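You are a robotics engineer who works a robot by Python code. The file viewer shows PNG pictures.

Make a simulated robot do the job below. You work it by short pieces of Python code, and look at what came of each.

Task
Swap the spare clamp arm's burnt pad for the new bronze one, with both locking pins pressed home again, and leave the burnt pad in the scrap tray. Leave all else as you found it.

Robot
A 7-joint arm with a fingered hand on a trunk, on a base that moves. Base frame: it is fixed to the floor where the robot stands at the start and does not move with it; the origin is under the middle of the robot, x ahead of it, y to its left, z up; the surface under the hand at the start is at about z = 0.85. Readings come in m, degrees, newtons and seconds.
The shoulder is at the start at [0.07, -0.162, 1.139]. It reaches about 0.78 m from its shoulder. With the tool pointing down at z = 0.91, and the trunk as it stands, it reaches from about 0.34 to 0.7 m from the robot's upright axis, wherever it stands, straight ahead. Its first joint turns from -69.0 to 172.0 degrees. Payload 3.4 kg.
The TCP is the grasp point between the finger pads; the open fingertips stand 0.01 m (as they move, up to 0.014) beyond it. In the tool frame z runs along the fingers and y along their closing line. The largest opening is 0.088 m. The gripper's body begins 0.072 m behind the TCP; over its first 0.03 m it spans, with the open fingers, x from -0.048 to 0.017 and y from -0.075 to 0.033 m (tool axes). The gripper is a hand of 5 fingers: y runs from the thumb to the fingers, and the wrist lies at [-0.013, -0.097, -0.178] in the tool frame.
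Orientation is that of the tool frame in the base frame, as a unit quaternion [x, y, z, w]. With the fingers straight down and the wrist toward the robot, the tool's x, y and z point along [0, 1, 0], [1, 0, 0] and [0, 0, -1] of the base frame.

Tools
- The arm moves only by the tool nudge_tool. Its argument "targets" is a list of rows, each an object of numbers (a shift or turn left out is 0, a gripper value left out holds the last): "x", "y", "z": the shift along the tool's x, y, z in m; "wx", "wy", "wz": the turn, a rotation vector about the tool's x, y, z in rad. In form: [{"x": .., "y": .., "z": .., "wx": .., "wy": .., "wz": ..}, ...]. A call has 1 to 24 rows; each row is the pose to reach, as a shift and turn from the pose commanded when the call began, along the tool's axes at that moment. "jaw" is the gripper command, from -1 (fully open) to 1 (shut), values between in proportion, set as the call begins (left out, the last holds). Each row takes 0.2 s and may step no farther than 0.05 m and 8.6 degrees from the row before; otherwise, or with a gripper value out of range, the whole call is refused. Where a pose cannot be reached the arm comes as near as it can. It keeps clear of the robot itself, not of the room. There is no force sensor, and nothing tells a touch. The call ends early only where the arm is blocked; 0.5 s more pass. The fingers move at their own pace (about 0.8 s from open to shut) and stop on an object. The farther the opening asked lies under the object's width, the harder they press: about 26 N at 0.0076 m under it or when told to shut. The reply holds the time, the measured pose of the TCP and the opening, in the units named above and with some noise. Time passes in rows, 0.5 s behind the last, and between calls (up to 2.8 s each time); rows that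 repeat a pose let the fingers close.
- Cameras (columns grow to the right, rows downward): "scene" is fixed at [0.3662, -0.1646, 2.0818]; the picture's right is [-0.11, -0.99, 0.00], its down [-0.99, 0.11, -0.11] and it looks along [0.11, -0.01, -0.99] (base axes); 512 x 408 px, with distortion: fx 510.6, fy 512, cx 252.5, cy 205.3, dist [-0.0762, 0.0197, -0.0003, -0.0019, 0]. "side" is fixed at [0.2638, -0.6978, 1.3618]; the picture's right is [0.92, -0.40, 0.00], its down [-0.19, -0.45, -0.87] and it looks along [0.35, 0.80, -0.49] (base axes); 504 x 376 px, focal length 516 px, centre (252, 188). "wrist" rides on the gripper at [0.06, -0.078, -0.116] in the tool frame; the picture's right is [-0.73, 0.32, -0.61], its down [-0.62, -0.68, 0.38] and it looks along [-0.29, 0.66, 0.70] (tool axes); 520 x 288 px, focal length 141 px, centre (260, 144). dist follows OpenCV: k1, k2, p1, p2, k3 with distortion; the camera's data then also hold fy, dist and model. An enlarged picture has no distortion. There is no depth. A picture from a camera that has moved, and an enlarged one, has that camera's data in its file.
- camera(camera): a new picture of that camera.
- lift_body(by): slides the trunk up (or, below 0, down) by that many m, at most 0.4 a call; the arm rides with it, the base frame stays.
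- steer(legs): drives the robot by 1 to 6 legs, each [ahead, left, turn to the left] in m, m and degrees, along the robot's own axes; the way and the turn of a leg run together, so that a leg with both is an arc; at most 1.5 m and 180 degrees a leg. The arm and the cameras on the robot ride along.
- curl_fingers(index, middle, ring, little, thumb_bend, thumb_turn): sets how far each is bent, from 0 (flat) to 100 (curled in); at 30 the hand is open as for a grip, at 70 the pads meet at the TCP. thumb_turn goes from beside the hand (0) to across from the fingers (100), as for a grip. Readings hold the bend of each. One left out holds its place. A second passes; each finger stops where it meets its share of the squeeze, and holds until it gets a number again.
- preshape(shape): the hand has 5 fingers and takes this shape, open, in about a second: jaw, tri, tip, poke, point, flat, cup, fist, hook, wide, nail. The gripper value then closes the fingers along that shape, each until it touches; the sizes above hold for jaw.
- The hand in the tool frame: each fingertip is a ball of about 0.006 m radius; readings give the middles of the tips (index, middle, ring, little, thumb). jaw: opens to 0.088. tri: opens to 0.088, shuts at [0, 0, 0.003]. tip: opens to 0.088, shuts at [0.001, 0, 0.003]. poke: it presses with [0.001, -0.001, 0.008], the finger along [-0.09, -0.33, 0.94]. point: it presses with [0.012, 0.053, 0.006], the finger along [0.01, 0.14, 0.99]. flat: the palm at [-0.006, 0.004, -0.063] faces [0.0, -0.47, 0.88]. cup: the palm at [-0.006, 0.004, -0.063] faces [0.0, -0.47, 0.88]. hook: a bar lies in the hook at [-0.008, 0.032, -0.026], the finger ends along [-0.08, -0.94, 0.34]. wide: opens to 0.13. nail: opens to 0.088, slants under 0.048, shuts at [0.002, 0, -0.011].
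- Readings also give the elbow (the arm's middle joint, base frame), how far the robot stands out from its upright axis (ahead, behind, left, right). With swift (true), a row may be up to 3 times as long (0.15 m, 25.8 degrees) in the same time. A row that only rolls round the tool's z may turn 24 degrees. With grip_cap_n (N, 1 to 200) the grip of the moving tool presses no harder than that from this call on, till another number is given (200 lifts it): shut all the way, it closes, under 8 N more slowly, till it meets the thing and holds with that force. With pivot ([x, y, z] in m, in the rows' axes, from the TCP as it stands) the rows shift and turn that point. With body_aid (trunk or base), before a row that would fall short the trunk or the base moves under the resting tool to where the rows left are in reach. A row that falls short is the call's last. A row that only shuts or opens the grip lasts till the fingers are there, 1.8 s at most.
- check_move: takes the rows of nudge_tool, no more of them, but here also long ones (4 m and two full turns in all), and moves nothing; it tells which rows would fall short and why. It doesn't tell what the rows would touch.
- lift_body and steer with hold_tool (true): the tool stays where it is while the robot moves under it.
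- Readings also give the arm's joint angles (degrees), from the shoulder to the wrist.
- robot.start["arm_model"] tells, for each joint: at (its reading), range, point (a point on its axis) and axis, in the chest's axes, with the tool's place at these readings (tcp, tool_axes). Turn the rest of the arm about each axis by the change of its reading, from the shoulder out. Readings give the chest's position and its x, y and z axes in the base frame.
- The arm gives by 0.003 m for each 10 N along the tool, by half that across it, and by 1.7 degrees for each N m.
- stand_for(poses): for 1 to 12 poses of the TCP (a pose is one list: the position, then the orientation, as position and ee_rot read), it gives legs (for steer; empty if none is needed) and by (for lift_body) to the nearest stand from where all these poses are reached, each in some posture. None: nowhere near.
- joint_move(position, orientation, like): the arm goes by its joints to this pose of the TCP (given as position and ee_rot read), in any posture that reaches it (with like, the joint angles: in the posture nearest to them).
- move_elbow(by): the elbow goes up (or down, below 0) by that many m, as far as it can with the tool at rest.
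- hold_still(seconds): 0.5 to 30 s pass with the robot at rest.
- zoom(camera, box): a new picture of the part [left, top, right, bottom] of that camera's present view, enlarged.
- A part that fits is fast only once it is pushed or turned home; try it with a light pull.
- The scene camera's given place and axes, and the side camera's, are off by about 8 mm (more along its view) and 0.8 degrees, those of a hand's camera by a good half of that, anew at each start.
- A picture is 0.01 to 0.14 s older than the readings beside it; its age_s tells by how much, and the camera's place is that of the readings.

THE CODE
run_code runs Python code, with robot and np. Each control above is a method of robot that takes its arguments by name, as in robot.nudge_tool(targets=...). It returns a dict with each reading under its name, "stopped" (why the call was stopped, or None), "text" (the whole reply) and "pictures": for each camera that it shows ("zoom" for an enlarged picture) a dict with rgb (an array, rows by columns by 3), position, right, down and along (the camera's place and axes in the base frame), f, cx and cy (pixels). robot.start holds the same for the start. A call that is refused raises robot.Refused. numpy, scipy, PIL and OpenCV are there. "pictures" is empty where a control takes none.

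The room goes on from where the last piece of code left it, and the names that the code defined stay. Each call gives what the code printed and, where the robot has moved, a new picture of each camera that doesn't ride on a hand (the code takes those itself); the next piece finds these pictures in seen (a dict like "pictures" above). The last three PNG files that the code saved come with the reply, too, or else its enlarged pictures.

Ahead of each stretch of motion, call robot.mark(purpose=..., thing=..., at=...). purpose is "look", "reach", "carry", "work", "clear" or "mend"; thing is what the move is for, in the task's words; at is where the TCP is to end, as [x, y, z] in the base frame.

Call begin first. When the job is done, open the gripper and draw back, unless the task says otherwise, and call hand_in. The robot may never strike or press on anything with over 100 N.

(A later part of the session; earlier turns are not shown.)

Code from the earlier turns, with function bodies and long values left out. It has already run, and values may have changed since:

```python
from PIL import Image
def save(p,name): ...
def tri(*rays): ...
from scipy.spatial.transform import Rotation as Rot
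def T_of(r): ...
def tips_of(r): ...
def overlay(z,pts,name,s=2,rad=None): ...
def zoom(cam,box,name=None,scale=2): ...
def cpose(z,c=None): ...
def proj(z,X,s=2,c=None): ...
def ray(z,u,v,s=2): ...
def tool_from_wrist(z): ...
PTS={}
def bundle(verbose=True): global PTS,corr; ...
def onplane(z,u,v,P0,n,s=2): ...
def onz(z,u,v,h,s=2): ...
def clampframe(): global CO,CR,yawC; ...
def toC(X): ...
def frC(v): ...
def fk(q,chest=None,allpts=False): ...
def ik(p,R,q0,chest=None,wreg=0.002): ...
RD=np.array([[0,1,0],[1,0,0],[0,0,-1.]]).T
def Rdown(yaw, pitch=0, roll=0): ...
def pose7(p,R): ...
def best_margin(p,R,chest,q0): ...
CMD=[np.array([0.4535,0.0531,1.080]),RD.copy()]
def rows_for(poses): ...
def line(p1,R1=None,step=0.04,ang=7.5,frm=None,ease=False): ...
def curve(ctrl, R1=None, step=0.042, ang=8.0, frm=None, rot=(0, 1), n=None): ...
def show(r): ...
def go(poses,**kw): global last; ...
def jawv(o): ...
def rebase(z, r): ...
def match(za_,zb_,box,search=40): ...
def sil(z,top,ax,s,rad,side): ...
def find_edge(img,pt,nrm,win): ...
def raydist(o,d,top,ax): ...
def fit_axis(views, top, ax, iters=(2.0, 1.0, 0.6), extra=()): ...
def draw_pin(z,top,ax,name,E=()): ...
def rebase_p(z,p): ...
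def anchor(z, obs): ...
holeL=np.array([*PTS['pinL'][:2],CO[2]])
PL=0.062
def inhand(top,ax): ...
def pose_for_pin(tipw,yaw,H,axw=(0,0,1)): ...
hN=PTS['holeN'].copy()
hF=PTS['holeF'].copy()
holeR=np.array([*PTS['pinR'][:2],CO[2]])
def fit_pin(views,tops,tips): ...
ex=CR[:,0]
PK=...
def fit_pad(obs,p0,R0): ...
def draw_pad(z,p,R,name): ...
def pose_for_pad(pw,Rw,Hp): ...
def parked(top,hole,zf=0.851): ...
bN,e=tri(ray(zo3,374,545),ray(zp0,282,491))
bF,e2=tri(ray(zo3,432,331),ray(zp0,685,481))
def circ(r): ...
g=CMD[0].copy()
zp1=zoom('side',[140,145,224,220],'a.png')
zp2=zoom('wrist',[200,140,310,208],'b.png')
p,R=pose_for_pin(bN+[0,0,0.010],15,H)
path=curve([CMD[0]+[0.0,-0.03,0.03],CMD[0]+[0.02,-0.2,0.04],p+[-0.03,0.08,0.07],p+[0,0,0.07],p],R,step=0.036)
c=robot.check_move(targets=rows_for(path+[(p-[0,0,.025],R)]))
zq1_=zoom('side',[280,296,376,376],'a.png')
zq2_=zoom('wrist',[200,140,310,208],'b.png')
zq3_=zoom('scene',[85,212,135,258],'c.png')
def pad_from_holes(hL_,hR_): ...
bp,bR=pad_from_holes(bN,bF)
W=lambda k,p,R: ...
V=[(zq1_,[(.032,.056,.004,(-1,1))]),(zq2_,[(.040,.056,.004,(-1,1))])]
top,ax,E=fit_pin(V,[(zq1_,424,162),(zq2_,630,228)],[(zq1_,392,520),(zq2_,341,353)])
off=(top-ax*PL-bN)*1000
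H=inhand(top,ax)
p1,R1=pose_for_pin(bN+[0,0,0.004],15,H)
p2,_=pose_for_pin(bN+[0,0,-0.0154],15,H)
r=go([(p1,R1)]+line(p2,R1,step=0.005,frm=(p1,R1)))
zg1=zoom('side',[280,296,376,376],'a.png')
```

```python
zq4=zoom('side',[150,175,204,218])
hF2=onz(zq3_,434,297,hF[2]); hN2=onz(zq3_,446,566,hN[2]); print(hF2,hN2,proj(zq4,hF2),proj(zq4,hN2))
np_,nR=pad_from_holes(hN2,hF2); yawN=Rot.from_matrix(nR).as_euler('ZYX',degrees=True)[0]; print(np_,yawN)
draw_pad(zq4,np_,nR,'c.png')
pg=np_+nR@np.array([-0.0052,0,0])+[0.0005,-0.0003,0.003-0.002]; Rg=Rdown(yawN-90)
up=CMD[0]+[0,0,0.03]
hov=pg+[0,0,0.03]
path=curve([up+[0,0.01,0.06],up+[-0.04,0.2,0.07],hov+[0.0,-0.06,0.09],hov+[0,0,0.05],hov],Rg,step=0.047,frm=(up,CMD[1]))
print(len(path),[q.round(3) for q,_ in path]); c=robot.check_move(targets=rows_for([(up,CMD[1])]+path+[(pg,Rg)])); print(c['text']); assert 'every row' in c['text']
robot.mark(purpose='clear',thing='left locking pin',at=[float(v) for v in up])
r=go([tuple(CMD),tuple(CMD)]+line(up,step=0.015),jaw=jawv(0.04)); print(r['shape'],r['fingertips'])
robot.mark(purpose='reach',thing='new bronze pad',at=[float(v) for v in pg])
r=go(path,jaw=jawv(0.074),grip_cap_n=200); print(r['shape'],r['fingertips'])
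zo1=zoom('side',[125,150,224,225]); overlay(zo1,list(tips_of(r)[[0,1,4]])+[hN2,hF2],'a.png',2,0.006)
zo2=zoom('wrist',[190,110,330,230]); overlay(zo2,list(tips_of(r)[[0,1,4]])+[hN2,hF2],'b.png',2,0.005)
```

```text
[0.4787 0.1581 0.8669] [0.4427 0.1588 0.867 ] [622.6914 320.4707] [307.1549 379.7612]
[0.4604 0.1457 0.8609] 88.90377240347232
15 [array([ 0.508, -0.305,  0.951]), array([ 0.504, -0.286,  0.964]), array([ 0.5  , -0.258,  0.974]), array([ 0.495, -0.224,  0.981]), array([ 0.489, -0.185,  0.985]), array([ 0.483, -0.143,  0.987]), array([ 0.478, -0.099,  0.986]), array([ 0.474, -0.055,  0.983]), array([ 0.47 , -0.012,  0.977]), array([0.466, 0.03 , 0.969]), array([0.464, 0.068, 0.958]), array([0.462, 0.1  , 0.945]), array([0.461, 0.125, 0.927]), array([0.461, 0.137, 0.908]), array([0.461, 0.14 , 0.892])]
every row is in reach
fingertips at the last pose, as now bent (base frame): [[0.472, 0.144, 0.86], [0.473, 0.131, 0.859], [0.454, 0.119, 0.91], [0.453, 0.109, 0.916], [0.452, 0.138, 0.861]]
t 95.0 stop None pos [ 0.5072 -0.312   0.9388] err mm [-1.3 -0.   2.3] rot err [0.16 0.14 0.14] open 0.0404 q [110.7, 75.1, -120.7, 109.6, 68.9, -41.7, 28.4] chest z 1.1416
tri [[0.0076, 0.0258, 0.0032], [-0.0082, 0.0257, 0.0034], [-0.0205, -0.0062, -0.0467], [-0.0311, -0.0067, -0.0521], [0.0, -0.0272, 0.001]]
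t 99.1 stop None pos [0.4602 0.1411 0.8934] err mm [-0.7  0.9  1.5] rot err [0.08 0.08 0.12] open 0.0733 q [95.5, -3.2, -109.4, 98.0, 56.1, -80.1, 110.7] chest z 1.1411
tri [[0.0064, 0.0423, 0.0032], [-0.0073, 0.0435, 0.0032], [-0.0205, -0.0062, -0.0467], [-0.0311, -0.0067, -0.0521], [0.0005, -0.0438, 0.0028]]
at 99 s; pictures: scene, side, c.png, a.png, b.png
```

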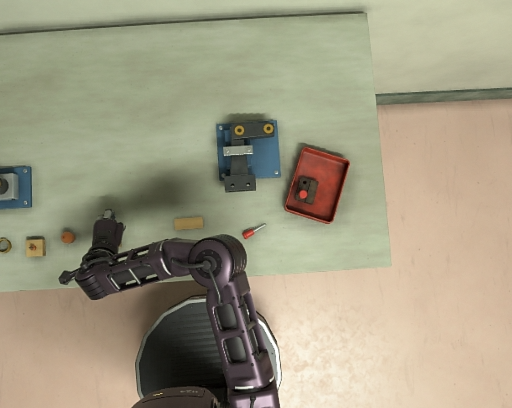

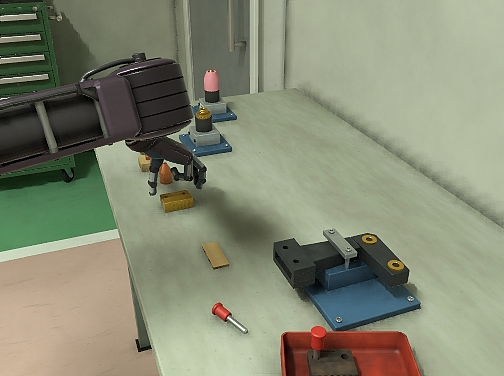

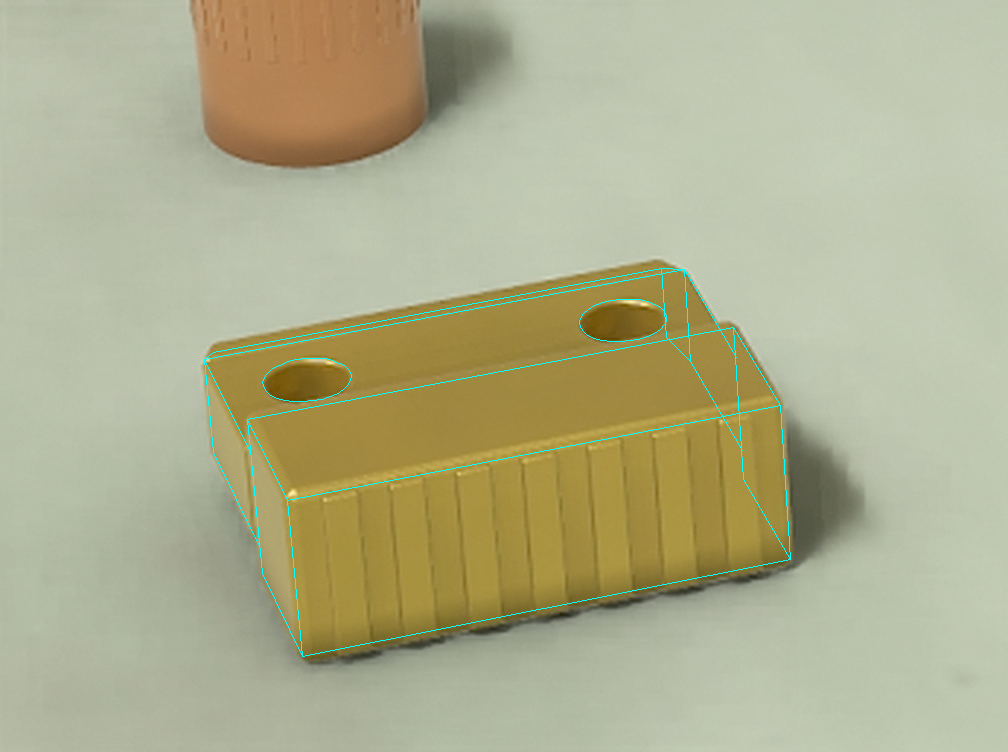

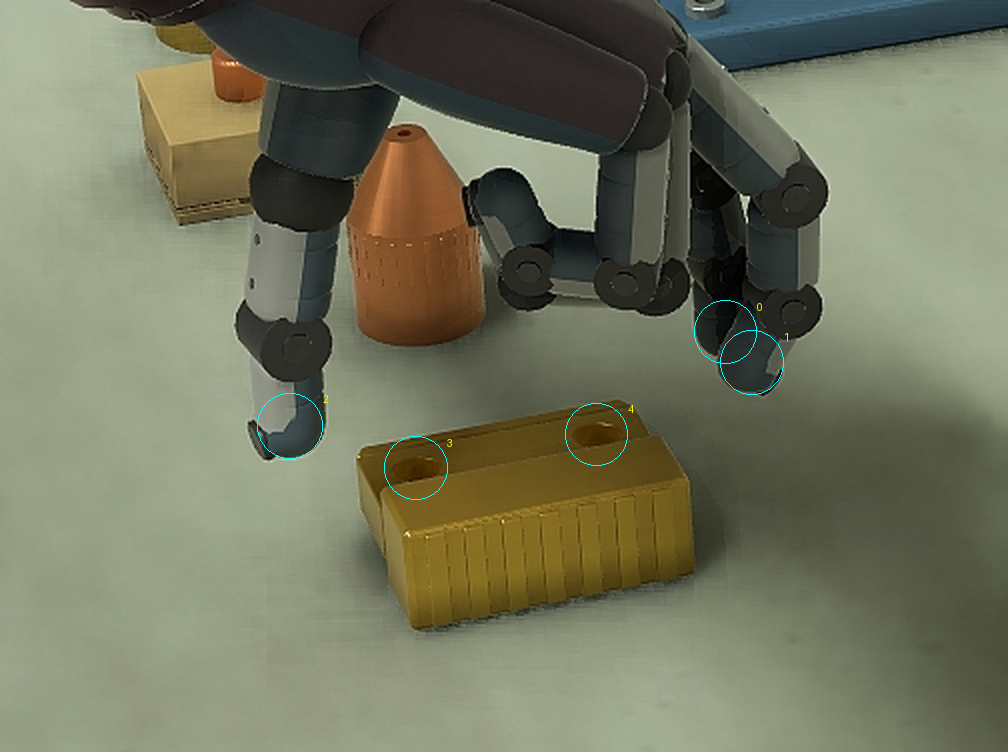

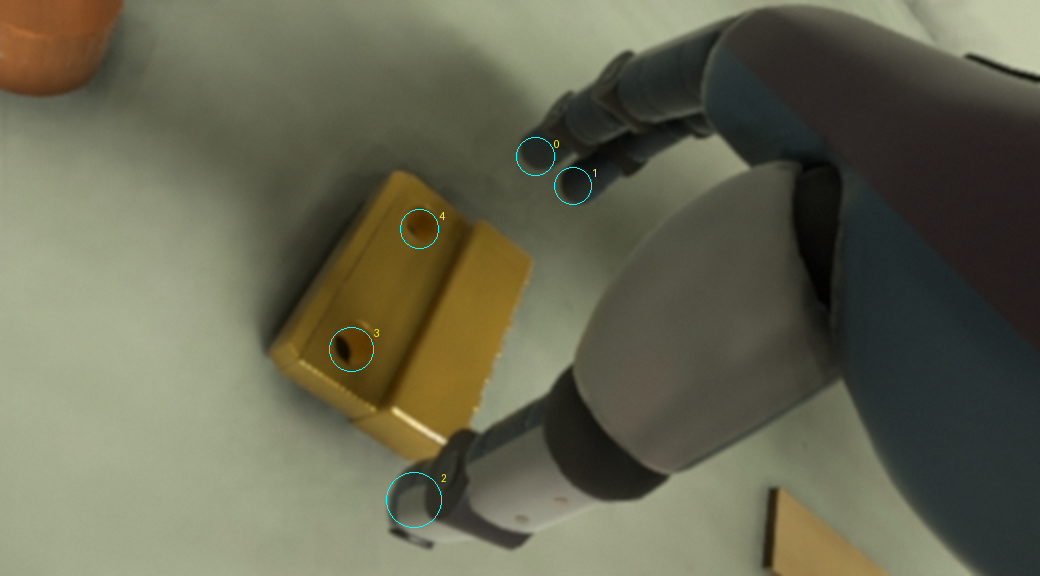

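```python
r=go(line(pg,step=0.016,ease=True))
r=robot.curl_fingers(index=48,middle=48,thumb_bend=48); last=r; show(r); print(r['fingertips'],r['bend'])
print([ (nR.T@(t-np_)*1000).round(1) for t in tips_of(r)[[0,1,4]]])
zo1=zoom('side',[125,160,224,230],'a.png')
zo2=zoom('wrist',[190,110,330,230],'b.png')
```

```text
t 100.3 stop None pos [0.4603 0.1399 0.8648] err mm [-0.6 -0.3  2.9] rot err [0.08 0.08 0.12] open 0.0733 q [93.5, -3.3, -109.7, 97.5, 54.2, -80.3, 110.9] chest z 1.1235
t 101.5 stop None pos [0.4603 0.1399 0.8645] err mm [-0.6 -0.3  2.6] rot err [0.08 0.24 0.12] open 0.049 q [93.4, -3.3, -109.6, 97.4, 54.3, -80.3, 110.8] chest z 1.1235
[[0.0055, 0.0299, 0.0023], [-0.0086, 0.0282, 0.0031], [-0.0205, -0.0062, -0.0467], [-0.0311, -0.0067, -0.0521], [0.0029, -0.0339, 0.0024]] [49.0, 49.0, 95.0, 97.0, 45.0, 98.0]
[array([ -0.2, -29.8,   1.1]), array([-14.3, -28.2,   0.3]), array([-2.9, 34. ,  1.3])]
at 102 s; pictures: scene, side, a.png, b.png
```

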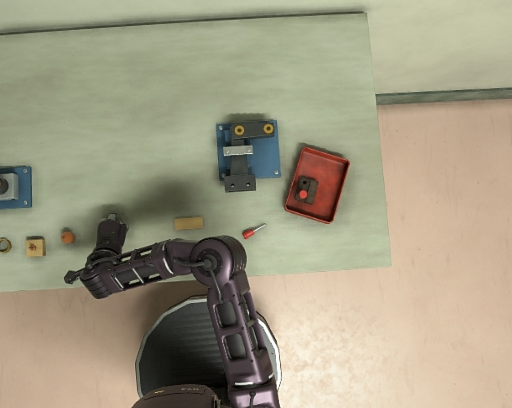

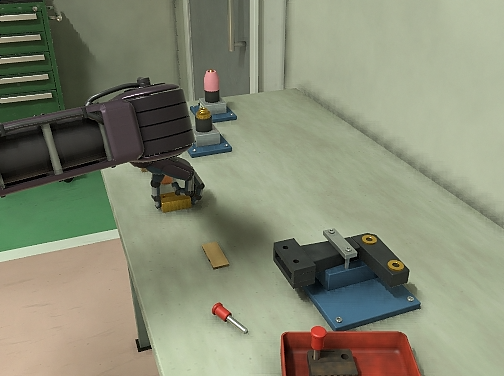

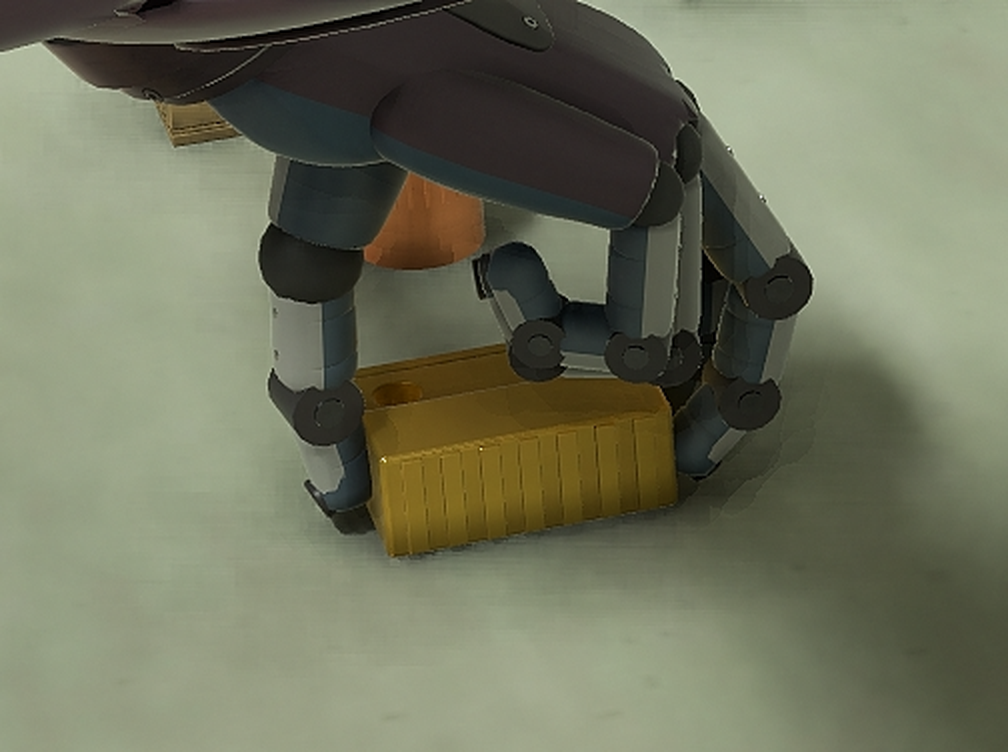

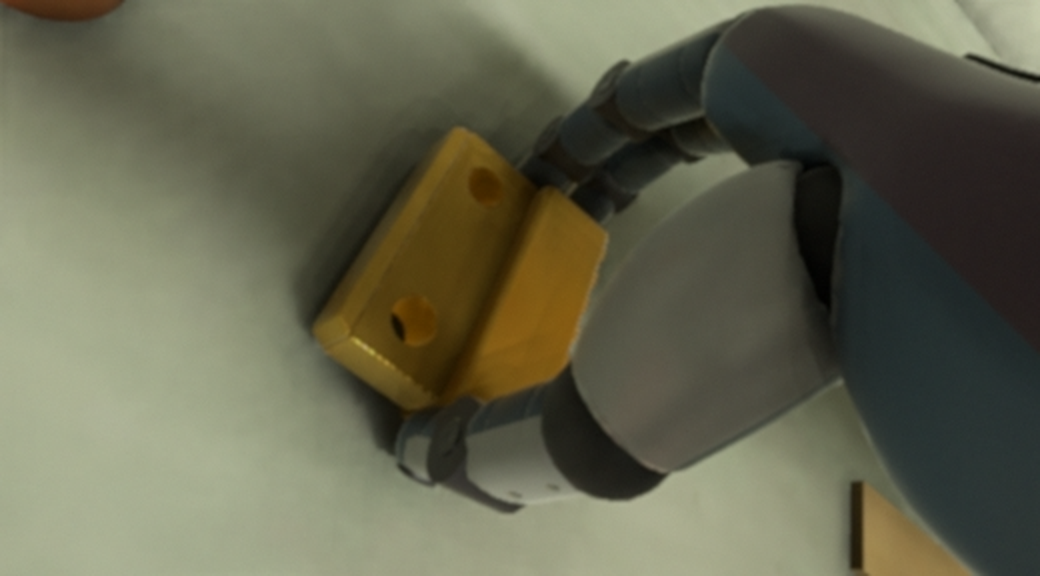

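```python
g=CMD[0].copy()
robot.mark(purpose='carry',thing='new bronze pad',at=[float(v) for v in frC([-38,0,-14])])
r=go([(g+[0,0,dz],CMD[1]) for dz in (0.004,0.012,0.023,0.034)]); print(r['fingertips'],r['bend'])
zu1=zoom('side',[135,150,215,215],'a.png')
zu2=zoom('wrist',[200,125,320,215],'b.png')
zu3=zoom('scene',[280,160,340,215],'c.png')
```

```text
t 102.7 stop None pos [0.4601 0.1413 0.8989] err mm [-0.8  1.1  3. ] rot err [0.   0.16 0.12] open 0.049 q [98.0, -2.6, -107.2, 99.1, 58.8, -81.5, 109.5] chest z 1.1229
[[0.0049, 0.029, 0.0031], [-0.0095, 0.0293, 0.0045], [-0.0205, -0.0062, -0.0467], [-0.0311, -0.0067, -0.0521], [0.0027, -0.0339, 0.0032]] [48.0, 48.0, 95.0, 97.0, 46.0, 98.0]
at 103 s; pictures: scene, side, a.png, b.png, c.png
```

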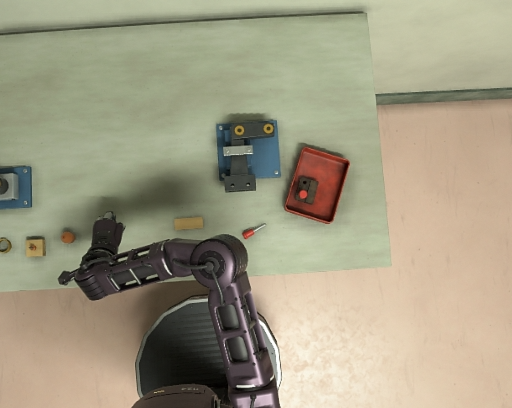

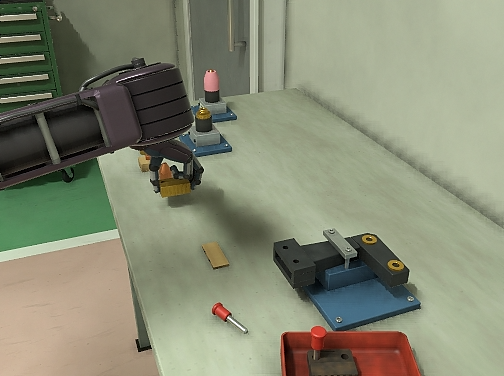

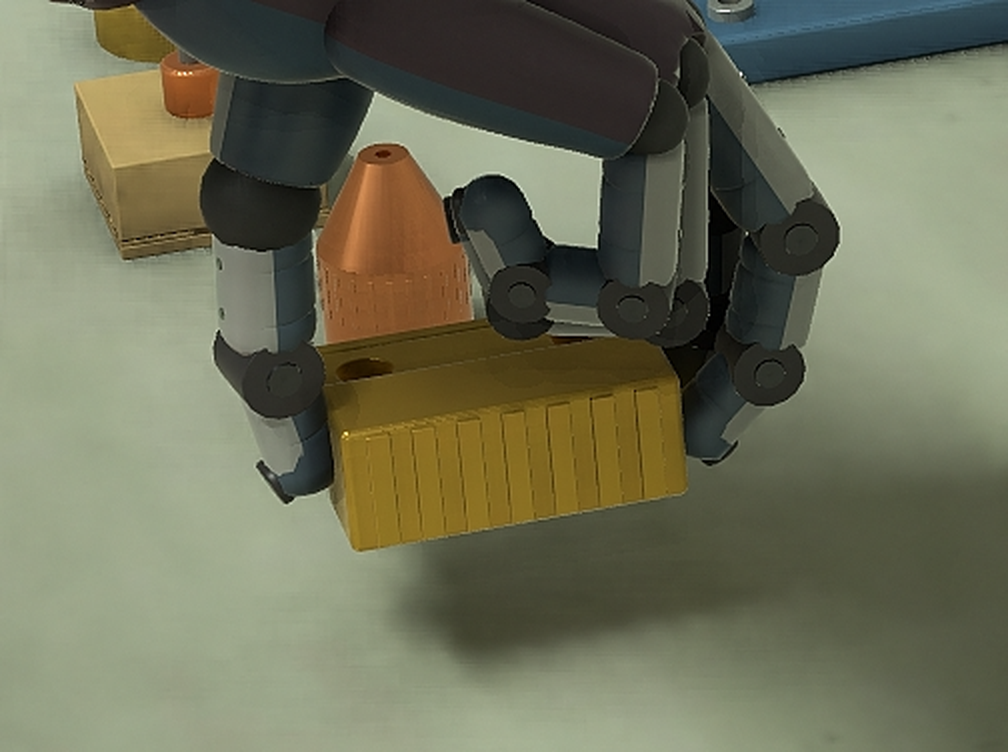

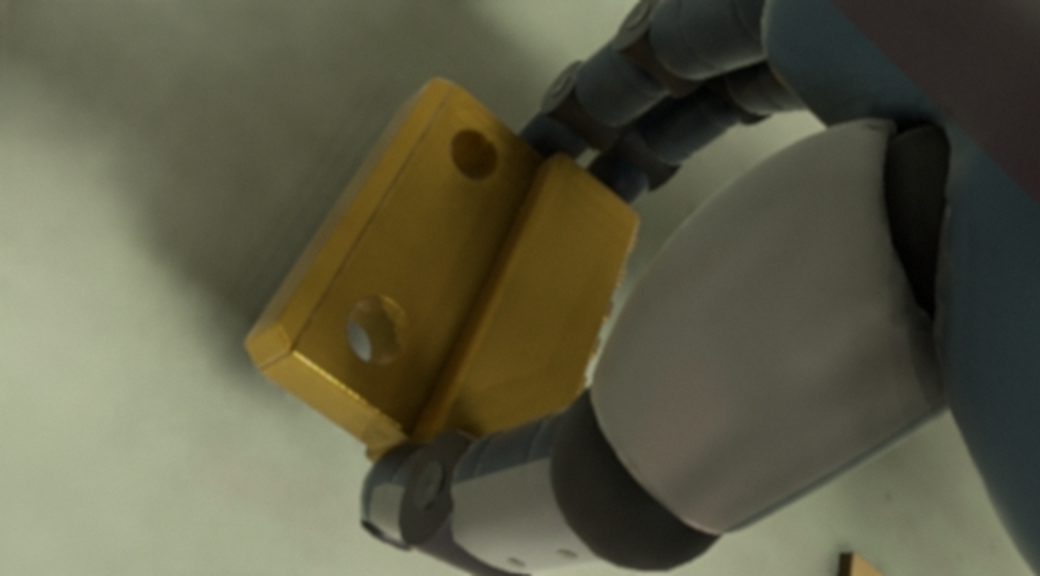

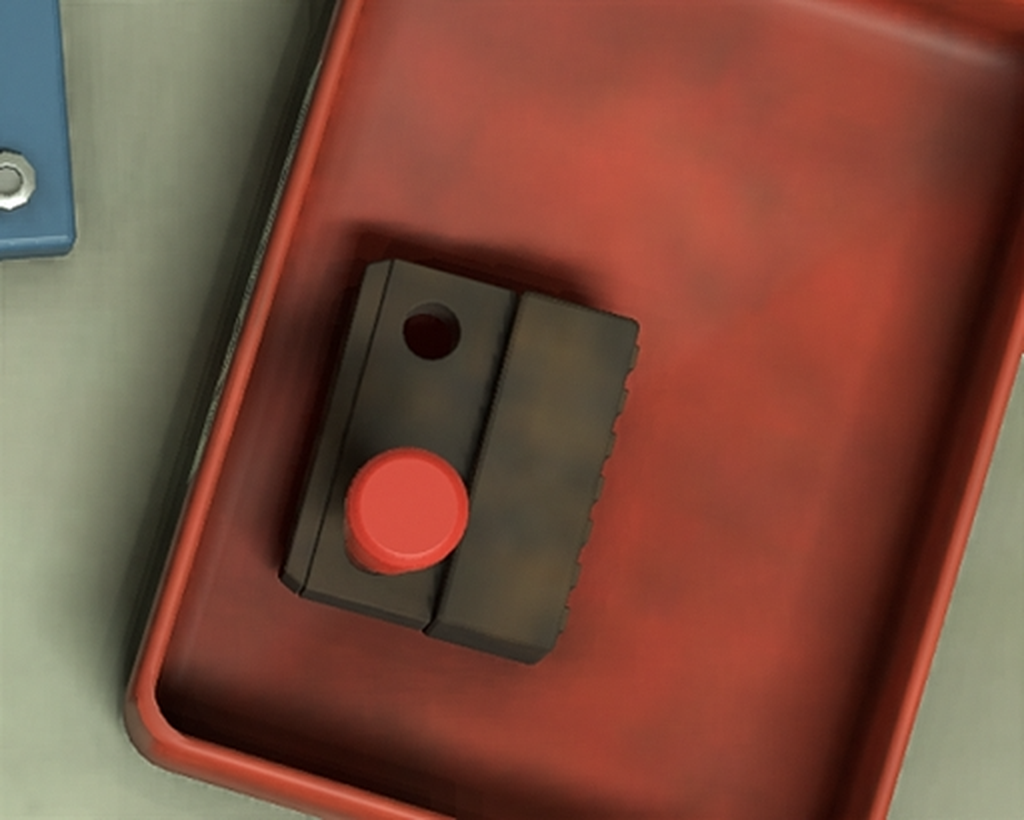

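```python
PK.update({'eRt':(25.3,-25.8,5.2),'eLt':(25.3,25.8,5.2),'eRb':(25.3,-25.8,-5.2),'eLb':(25.3,25.8,-5.2)})
zu2['position']=np.array(zu2['position'])+np.array([-0.3,0.6,-1.6])/1000
pp,pR_=fit_pad([('fLt',zu1,343,436),('fLb',zu1,356,547),('fRb',zu1,687,489),('fRt',zu1,680,378),('hL',zu1,365,368),('hL',zu2,377,330),('hR',zu2,475,154),('tLt',zu2,294,349),('tRt',zu2,452,86),('fRt',zu2,640,216)],np_+[0,0,.034],nR)
draw_pad(zu1,pp,pR_,'a.png'); draw_pad(zu2,pp,pR_,'b.png')
Hp=(CMD[1].T@(pp-CMD[0]),CMD[1].T@pR_); print(Hp[0])
p,R=pose_for_pad(frC([-25.3-8,0.3,-16.4]),CR,Hp); print(p,Rot.from_matrix(R@RD.T).as_euler('ZYX',degrees=True))
path=curve([CMD[0]+[0,-0.02,0.03],p+[-0.04,0.12,0.035],p+[-0.04,0,0.005],p],R,step=0.03,rot=(0.02,0.85))
c=robot.check_move(targets=rows_for(path+[(p+ex*0.024,R)])); print(len(path),c['text'])
CH=(np.array(last['chest position']),np.array(last['chest axes']).T)
for dz in (0,0.1,0.2):
    for pt in (p,p+ex*.024):
        q,e,m=best_margin(pt,R,(CH[0]+[0,0,dz],CH[1]),np.array([116,11,-146,87,105,-77,150.])); print(dz,q.round(0),round(e,1),round(m,1))
```

```text
pad [0.4575 0.1454 0.8942] yaw,pitch(down+),roll [87.32  3.62 -0.26] res [-0.1  0.1 -0.3 -0.3 -0.  -0.9 -1.   0.1 -0.6  2.9  1.4 -1.8 -0.6  0.
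  0.6 -0.1  2.1  0.  -0.9 -0.1]
[ 0.0051 -0.0035  0.0018]
[ 0.4954 -0.1725  0.9075] [-90.1354   0.163    3.6234]
18 every row is in reach
fingertips at the last pose, as now bent (base frame): [[0.523, -0.203, 0.906], [0.508, -0.203, 0.904], [0.494, -0.167, 0.954], [0.484, -0.166, 0.959], [0.521, -0.139, 0.906]]
0 [ 120.   16. -144.  100.   99.  -78.  159.] 0.0 3.1
0 [ 118.   15. -144.   93.  100.  -78.  154.] 0.0 2.7
0.1 [ 103.   16. -142.   94.   87.  -76.  166.] 0.0 4.6
0.1 [ 102.   15. -141.   86.   89.  -76.  160.] 0.0 4.8
0.2 [  86.   15. -138.   80.   77.  -75.  166.] 0.0 5.9
0.2 [  85.   13. -138.   72.   79.  -74.  160.] 0.0 7.0
at 103 s; pictures: scene, side, a.png, b.png
```

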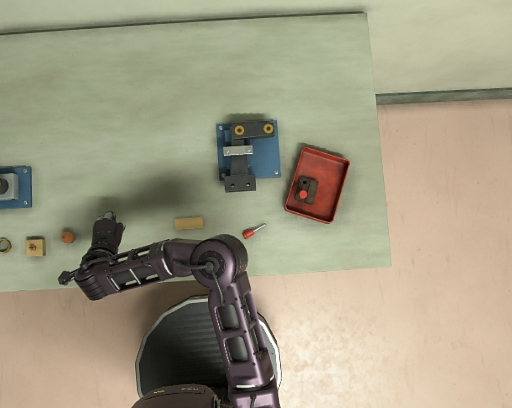

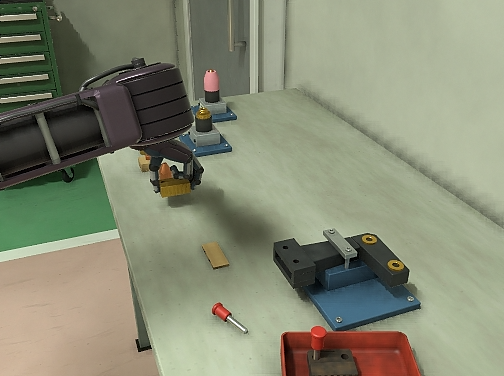

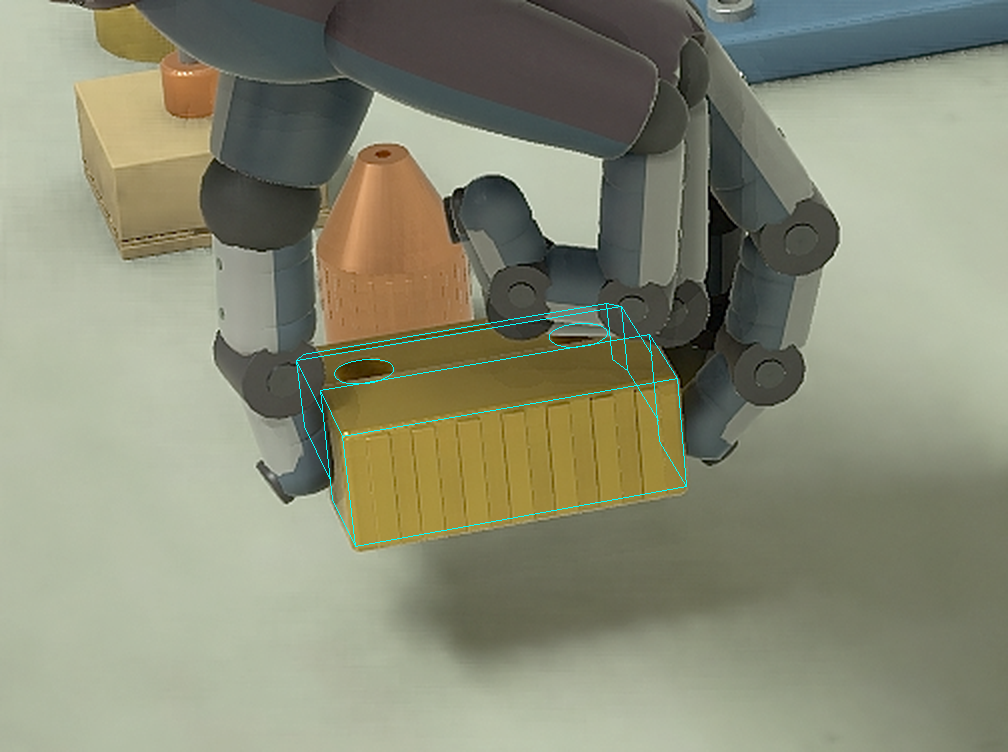

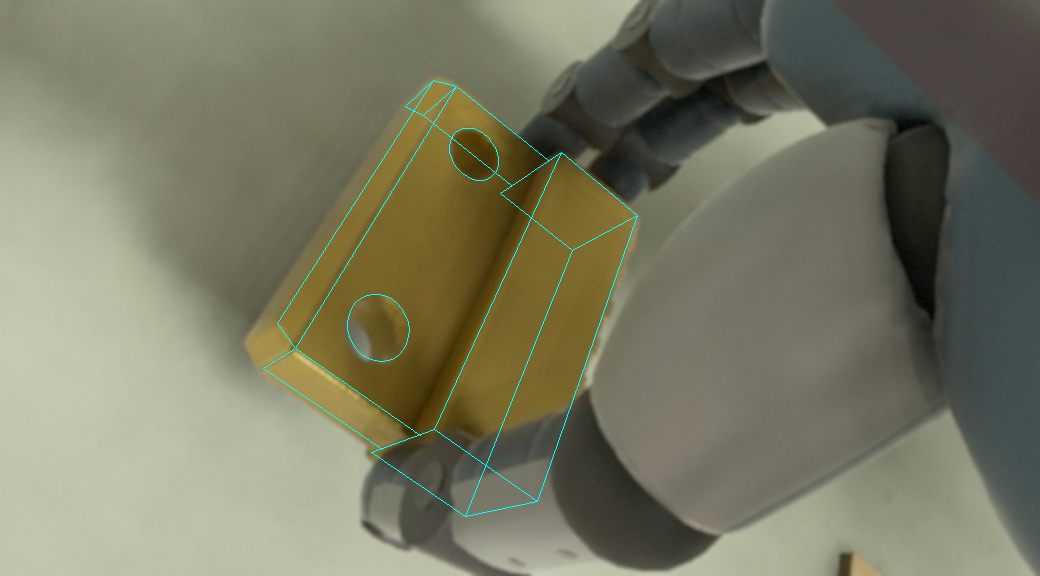

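```python
r=go(path); print(r['fingertips'],r['bend'])
zv1=zoom('side',[236,228,320,298],'a.png')
zv2=zoom('wrist',[190,110,310,200],'b.png')
print(proj(zv2,holeL),proj(zv2,holeR),proj(zv2,PTS['hNL']),proj(zv2,PTS['hFL']))
```

```text
t 106.8 stop None pos [ 0.4936 -0.1721  0.9078] err mm [-1.8  0.4  0.3] rot err [0.18 0.07 0.03] open 0.049 q [121.9, 14.0, -146.4, 100.4, 100.8, -75.5, 158.8] chest z 1.1232
[[0.0049, 0.029, 0.0031], [-0.0095, 0.0293, 0.0045], [-0.0205, -0.0062, -0.0467], [-0.0311, -0.0067, -0.0521], [0.0027, -0.0339, 0.0032]] [48.0, 48.0, 95.0, 97.0, 46.0, 98.0]
[262.1532 261.9575] [399.4724  95.5567] [255.0947 428.9904] [ -5.9528 252.7327]
at 107 s; pictures: scene, side, a.png, b.png
```

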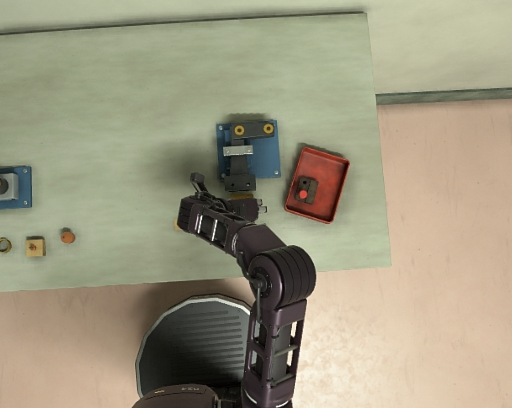

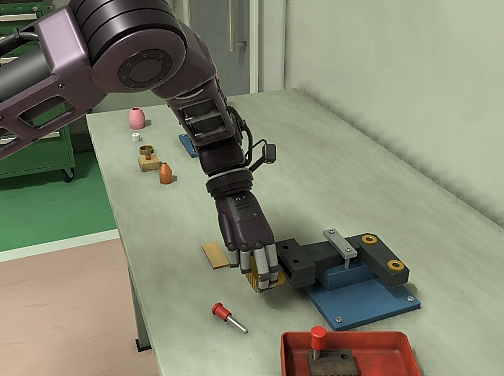

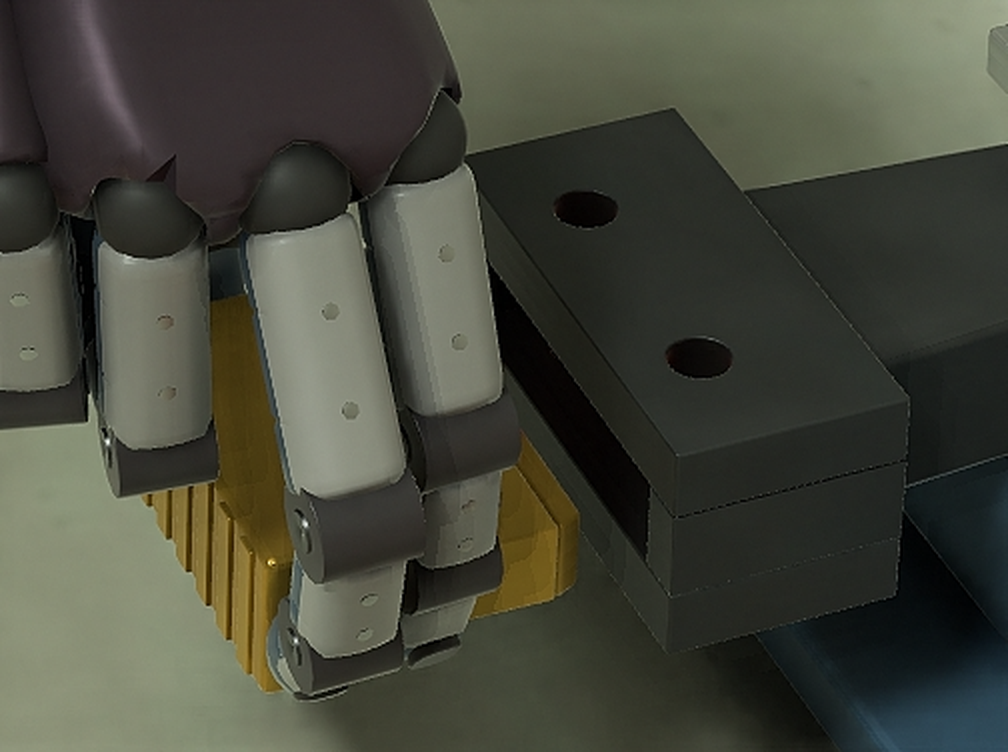

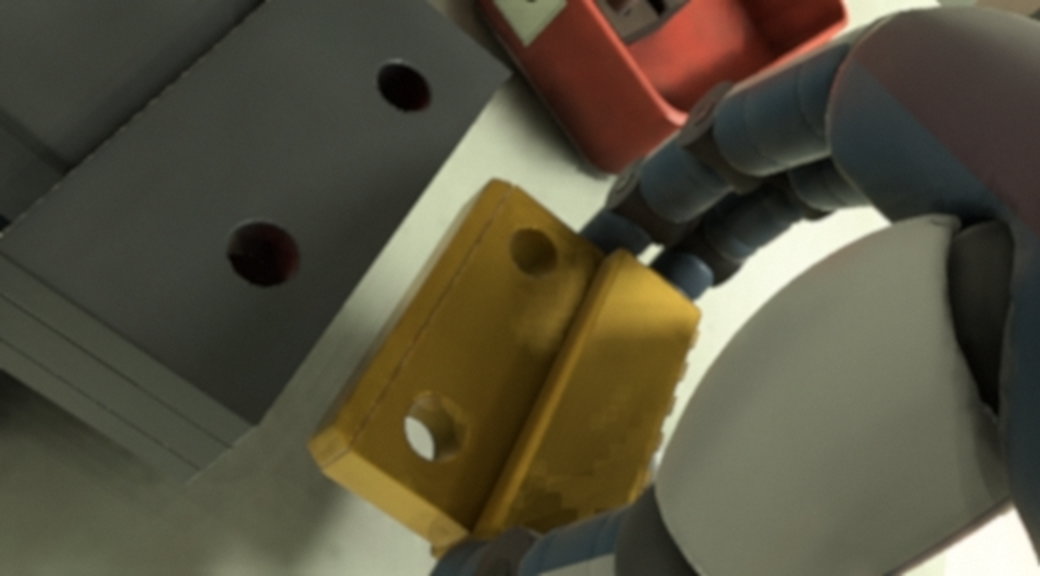

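```python
def zoomg(cam,box,name,g=0.65):
    z=zoom(cam,box); a=z['rgb'].astype(float); im=Image.fromarray((255*(a/255)**g).astype(np.uint8)); im.resize((im.width*2,im.height*2),Image.LANCZOS).save(name); return z
zv3=zoomg('scene',[220,175,265,211],'a.png')
zv4=zoomg('side',[254,258,304,296],'b.png')
zv5=zoomg('wrist',[205,132,295,200],'c.png')
```

```text
at 107 s; pictures: a.png, b.png, c.png
```

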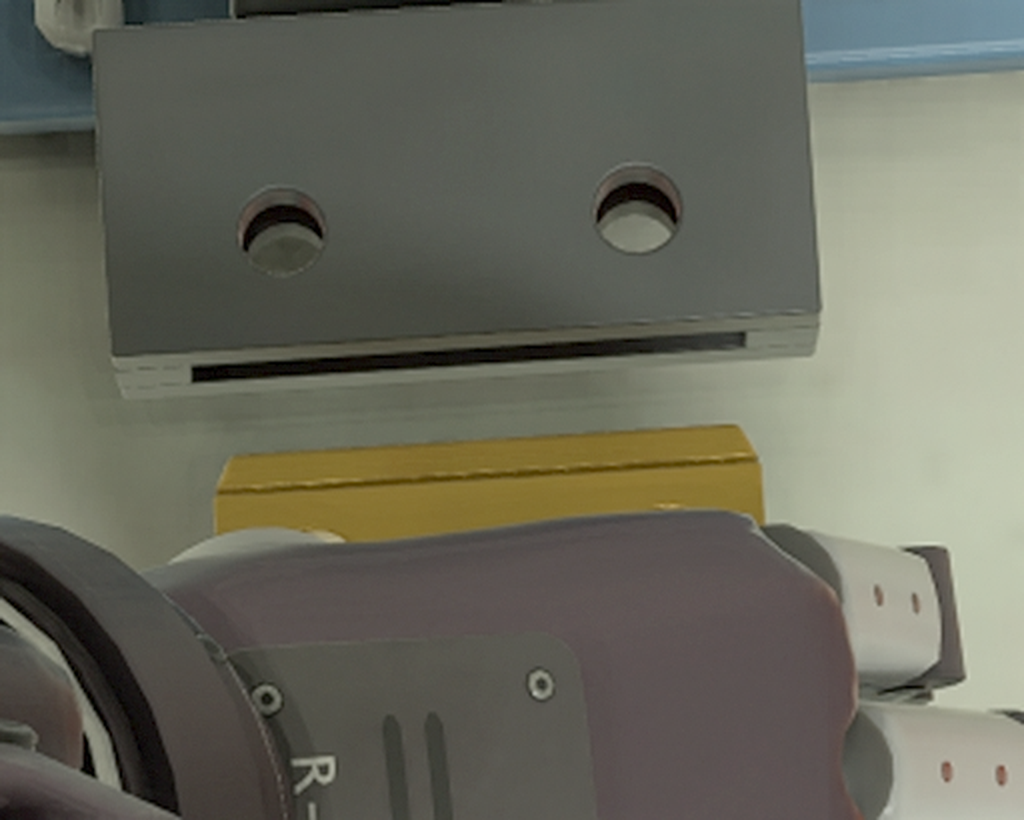

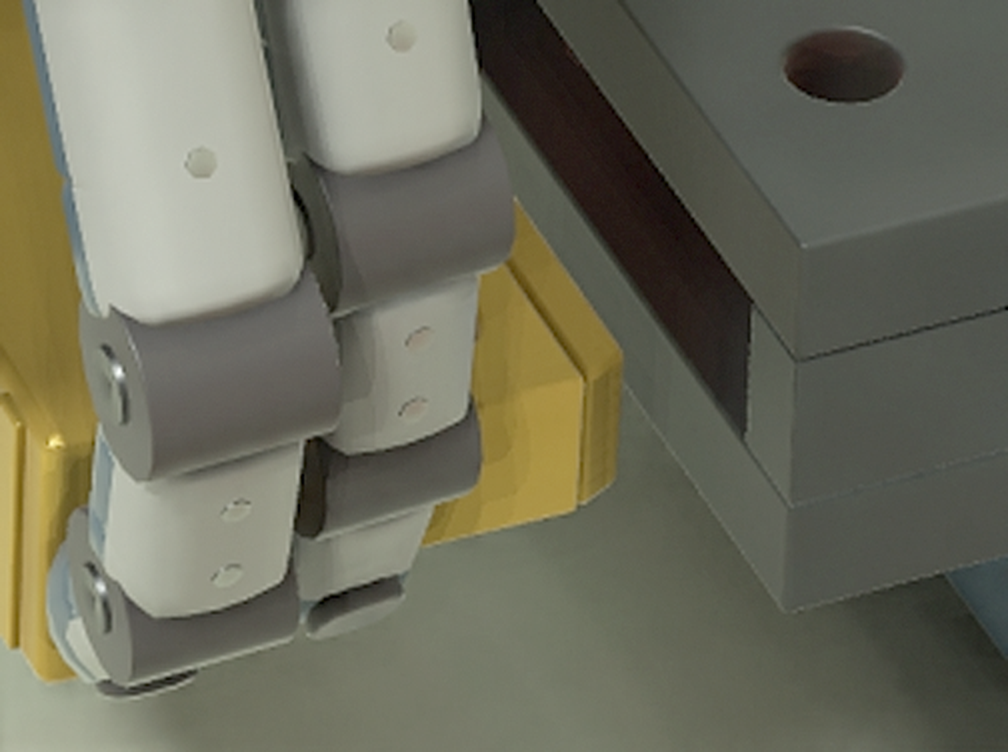

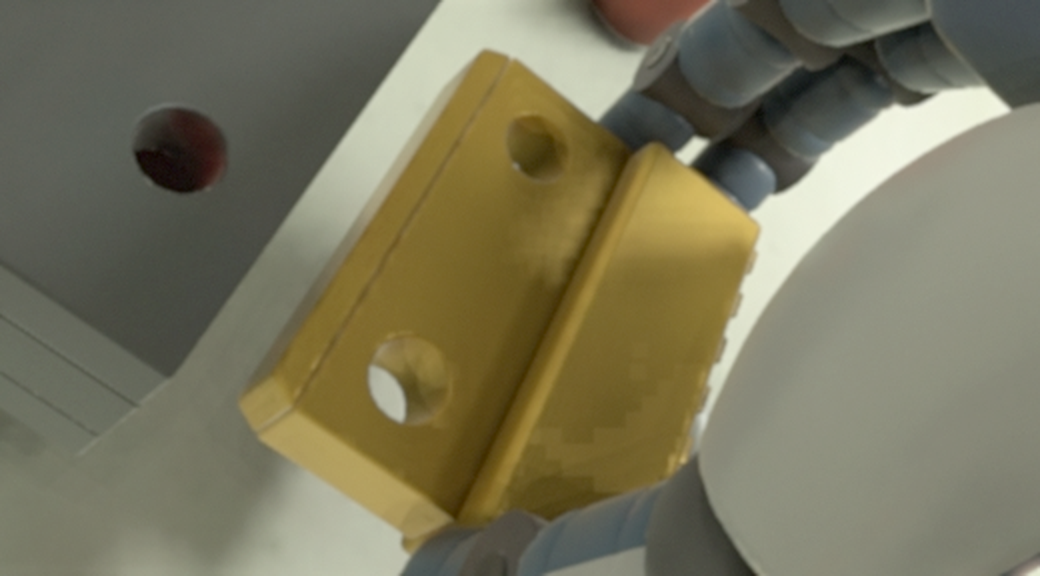

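```python
sRt,e=tri(ray(zv3,746,332),ray(zv4,751,302)); print('slot R top',toC(sRt),e)
sRb,e=tri(ray(zv3,747,347),ray(zv4,746,437)); print('slot R bot',toC(sRb),e)
print('slot L',toC(onz(zv3,191,367,sRt[2])),toC(onz(zv3,192,383,sRb[2])))
eR,e=tri(ray(zv3,739,425),ray(zv4,622,352)); print('tip R top',toC(eR),e,'bot',toC(onplane(zv4,617,482,eR,CR[:,1])))
tR,e=tri(ray(zv3,760,460),ray(zv4,582,379)); print('cham R top',toC(tR),e,'bot',toC(onplane(zv4,577,509,tR,CR[:,1])))
print('side bottom further back',toC(onplane(zv4,425,546,tR,CR[:,1])),' top',toC(onplane(zv4,478,403,tR,CR[:,1])))
print('tip edge further left',toC(onplane(zv4,516,200,eR,CR[:,0])), 'slot bottom edge further left',toC(onplane(zv4,482,75,sRb,CR[:,0])))
print('tip L',toC(onz(zv3,230,457,eR[2])),'cham L',toC(onz(zv3,216,493,tR[2])))
holeL=onz(zv3,282,231,CO[2]); holeR=onz(zv3,638,208,CO[2]); print('holes',toC(holeL),toC(holeR))
anchor(zv2,[(holeL,263,253),(holeR,404,85),(PTS['hNL'],256,424),(PTS['hNR'],513,74)])
zv5['position']=zv2['position'].copy()
for nm,a,b in (('eLt',(230,457),(277,371)),('tLt',(216,493),(295,408)),('eRt',(739,425),(485,49)),('tRt',(760,460),(511,58))):
    x,e=tri(ray(zv3,*a),ray(zv5,*b)); print(nm,toC(x),e[0])
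PK.update({'eRt':(25.3,-25.6,6),'eLt':(25.3,25.6,6),'eRb':(25.3,-25.6,-6),'eLb':(25.3,25.6,-6)})
pp,pR_=fit_pad([('eLt',zv3,230,457),('eRt',zv3,739,425),('tLt',zv3,216,493),('tRt',zv3,760,460),('eRt',zv4,622,352),('eRb',zv4,617,482),('tRt',zv4,582,379),('tRb',zv4,577,509),('fRt',zv4,50,445),('fRb',zv4,45,680),('tLt',zv5,295,408),('tLb',zv5,259,436),('eLt',zv5,277,371),('eLb',zv5,240,402),('hL',zv5,410,379),('hR',zv5,538,147),('fRt',zv5,759,227)],frC([-35,0,-17]),CR)
print(toC(pp),[ (k,toC(W(k,pp,pR_)).round(2)) for k in ('eRt','eLt')])
draw_pad(zv1,pp,pR_,'a.png'); draw_pad(zv5,pp,pR_,'b.png')
```

```text
slot R top [ -0.1678 -28.1135 -10.3329] [5.0624751650326916e-05, 5.062475165054764e-05]
slot R bot [ -0.1274 -28.3574 -22.2052] [0.00011719866776774623, 0.00011719866776773821]
slot L [ -0.1293  28.2809 -10.3329] [ -0.1276  28.5861 -22.2052]
tip R top [ -9.3548 -26.8101 -13.077 ] [0.00014790701397222945, 0.0001479070139720761] bot [ -9.5228 -26.8101 -24.6803]
cham R top [-13.1763 -28.672  -12.9679] [0.00024496958330727736, 0.00024496958330736795] bot [-13.4737 -28.672  -24.5212]
side bottom further back [-25.1881 -28.672  -24.3494]  top [-21.4138 -28.672  -12.7345]
tip edge further left [ -9.3548  -8.0297 -13.2374] slot bottom edge further left [ -0.1274  18.4678 -23.2025]
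tip L [ -9.2047  24.954  -13.077 ] cham L [-12.8072  26.5917 -12.9679]
holes [11.6355 18.0473  0.    ] [ 11.7053 -17.8648   0.    ]
anchor [-0.1637 -0.1759 -2.2795] [-0.1  0.4 -0.8  0.6  1.5  0.2 -1.4 -1.4 -0.1 -0.1 -1.5]
eLt [ -9.2793  24.898  -12.1135] 6.196898722026597e-05
tLt [-12.8635  26.6135 -12.8037] 4.3492049051349126e-05
eRt [ -9.328  -26.8153 -13.2829] 0.00014789836040842027
tRt [-12.9616 -28.7306 -13.6242] 0.00010863624763293875
pad [ 0.4991 -0.1702  0.9042] yaw,pitch(down+),roll [-1.81  1.53  0.14] res [ 0.9  0.  -0.6  0.4  0.2  0.6 -0.6  0.6  0.1 -0.6 -0.6  0.3  0.5 -0.5
 -0.3  0.4  0.6  1.2  0.  -0.8  0.6 -0.1 -0.4 -0.  -0.2  0.  -0.6 -0.1
 -0.1 -0.2  0.  -0.1  0.2 -0. ]
[-34.7708  -0.944  -18.2275] [('eRt', array([ -9.36, -26.6 , -12.96])), ('eLt', array([ -9.28,  24.6 , -12.84]))]
at 107 s; pictures: a.png, b.png
```

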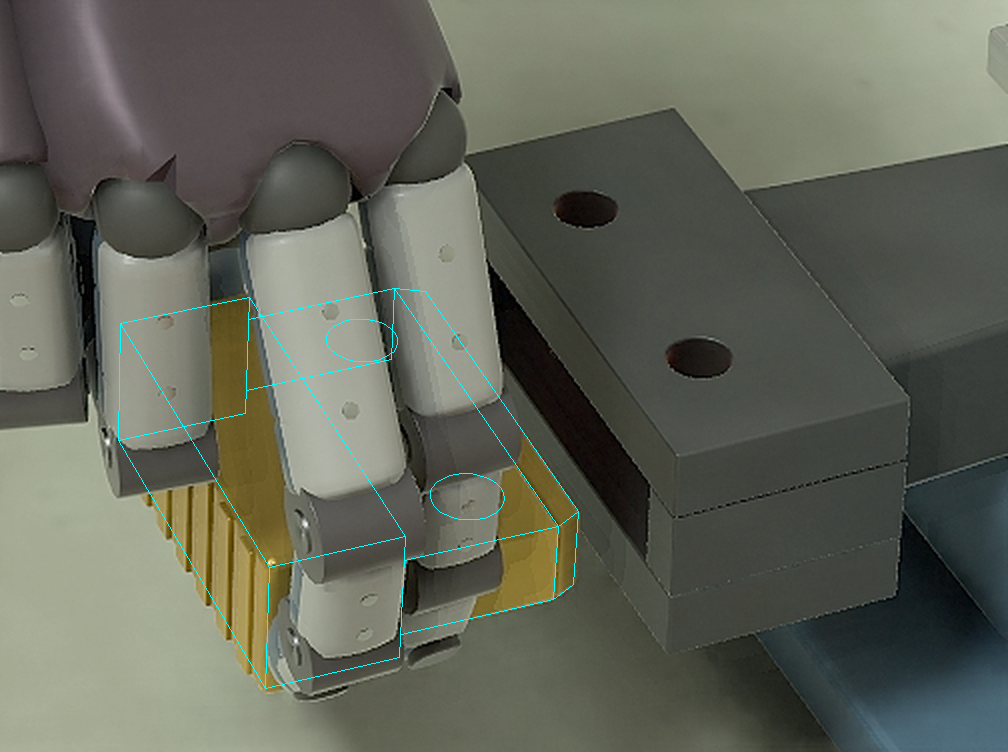

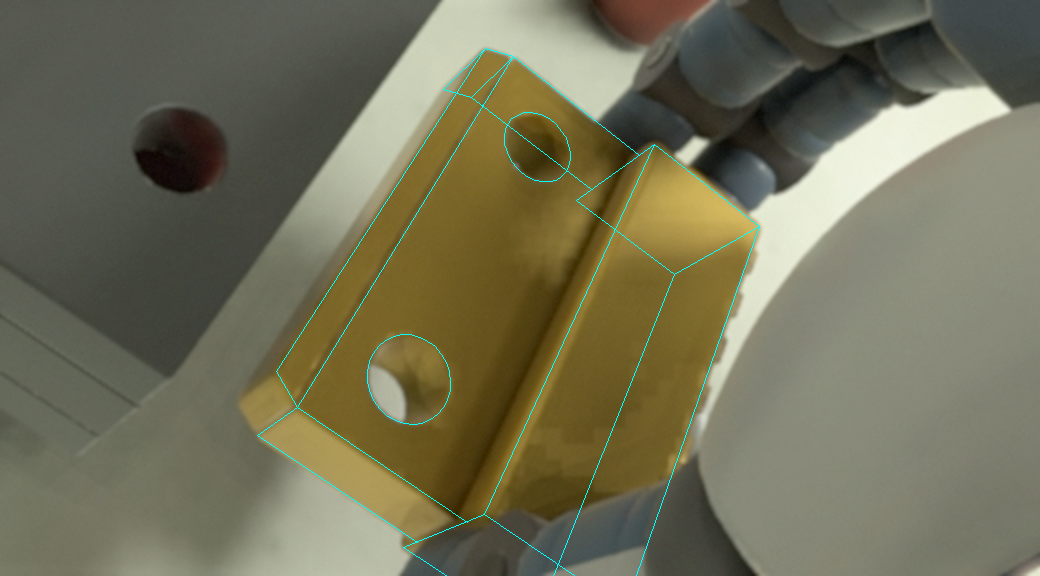

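```python
Hp=(CMD[1].T@(pp-CMD[0]),CMD[1].T@pR_)
p,R=pose_for_pad(frC([-25.3-1.8,0.1,-16.25]),CR,Hp)
r=go([(p-ex*0.003,R),(p,R)]); print(r['fingertips'])
zv3=zoomg('scene',[220,175,265,211],'a.png')
zv4=zoomg('side',[254,258,304,296],'b.png')
zv5=zoomg('wrist',[205,132,295,200],'c.png')
pe_,Re_=frC([-25.3-1.8,0.1,-16.25]),CR
for k in ('eRt','eLt','tRt','tLt','eRb','tRb'): print(k,proj(zv3,W(k,pe_,Re_)).round(),proj(zv4,W(k,pe_,Re_)).round())
```

```text
t 107.6 stop None pos [ 0.5014 -0.1721  0.9107] err mm [-1.6 -0.4  1.3] rot err [ 0.25  0.1  -0.06] open 0.049 q [121.8, 13.6, -146.4, 99.7, 100.0, -75.1, 159.6] chest z 1.1232
[[0.0049, 0.029, 0.0031], [-0.0095, 0.0293, 0.0045], [-0.0205, -0.0062, -0.0467], [-0.0311, -0.0067, -0.0521], [0.0027, -0.0339, 0.0032]]
eRt [721. 350.] [715. 285.]
eLt [217. 382.] [ 427. -115.]
tRt [742. 386.] [677. 313.]
tLt [201. 420.] [ 370. -118.]
eRb [720. 366.] [709. 419.]
tRb [741. 402.] [672. 447.]
at 108 s; pictures: scene, side, a.png, b.png, c.png
```

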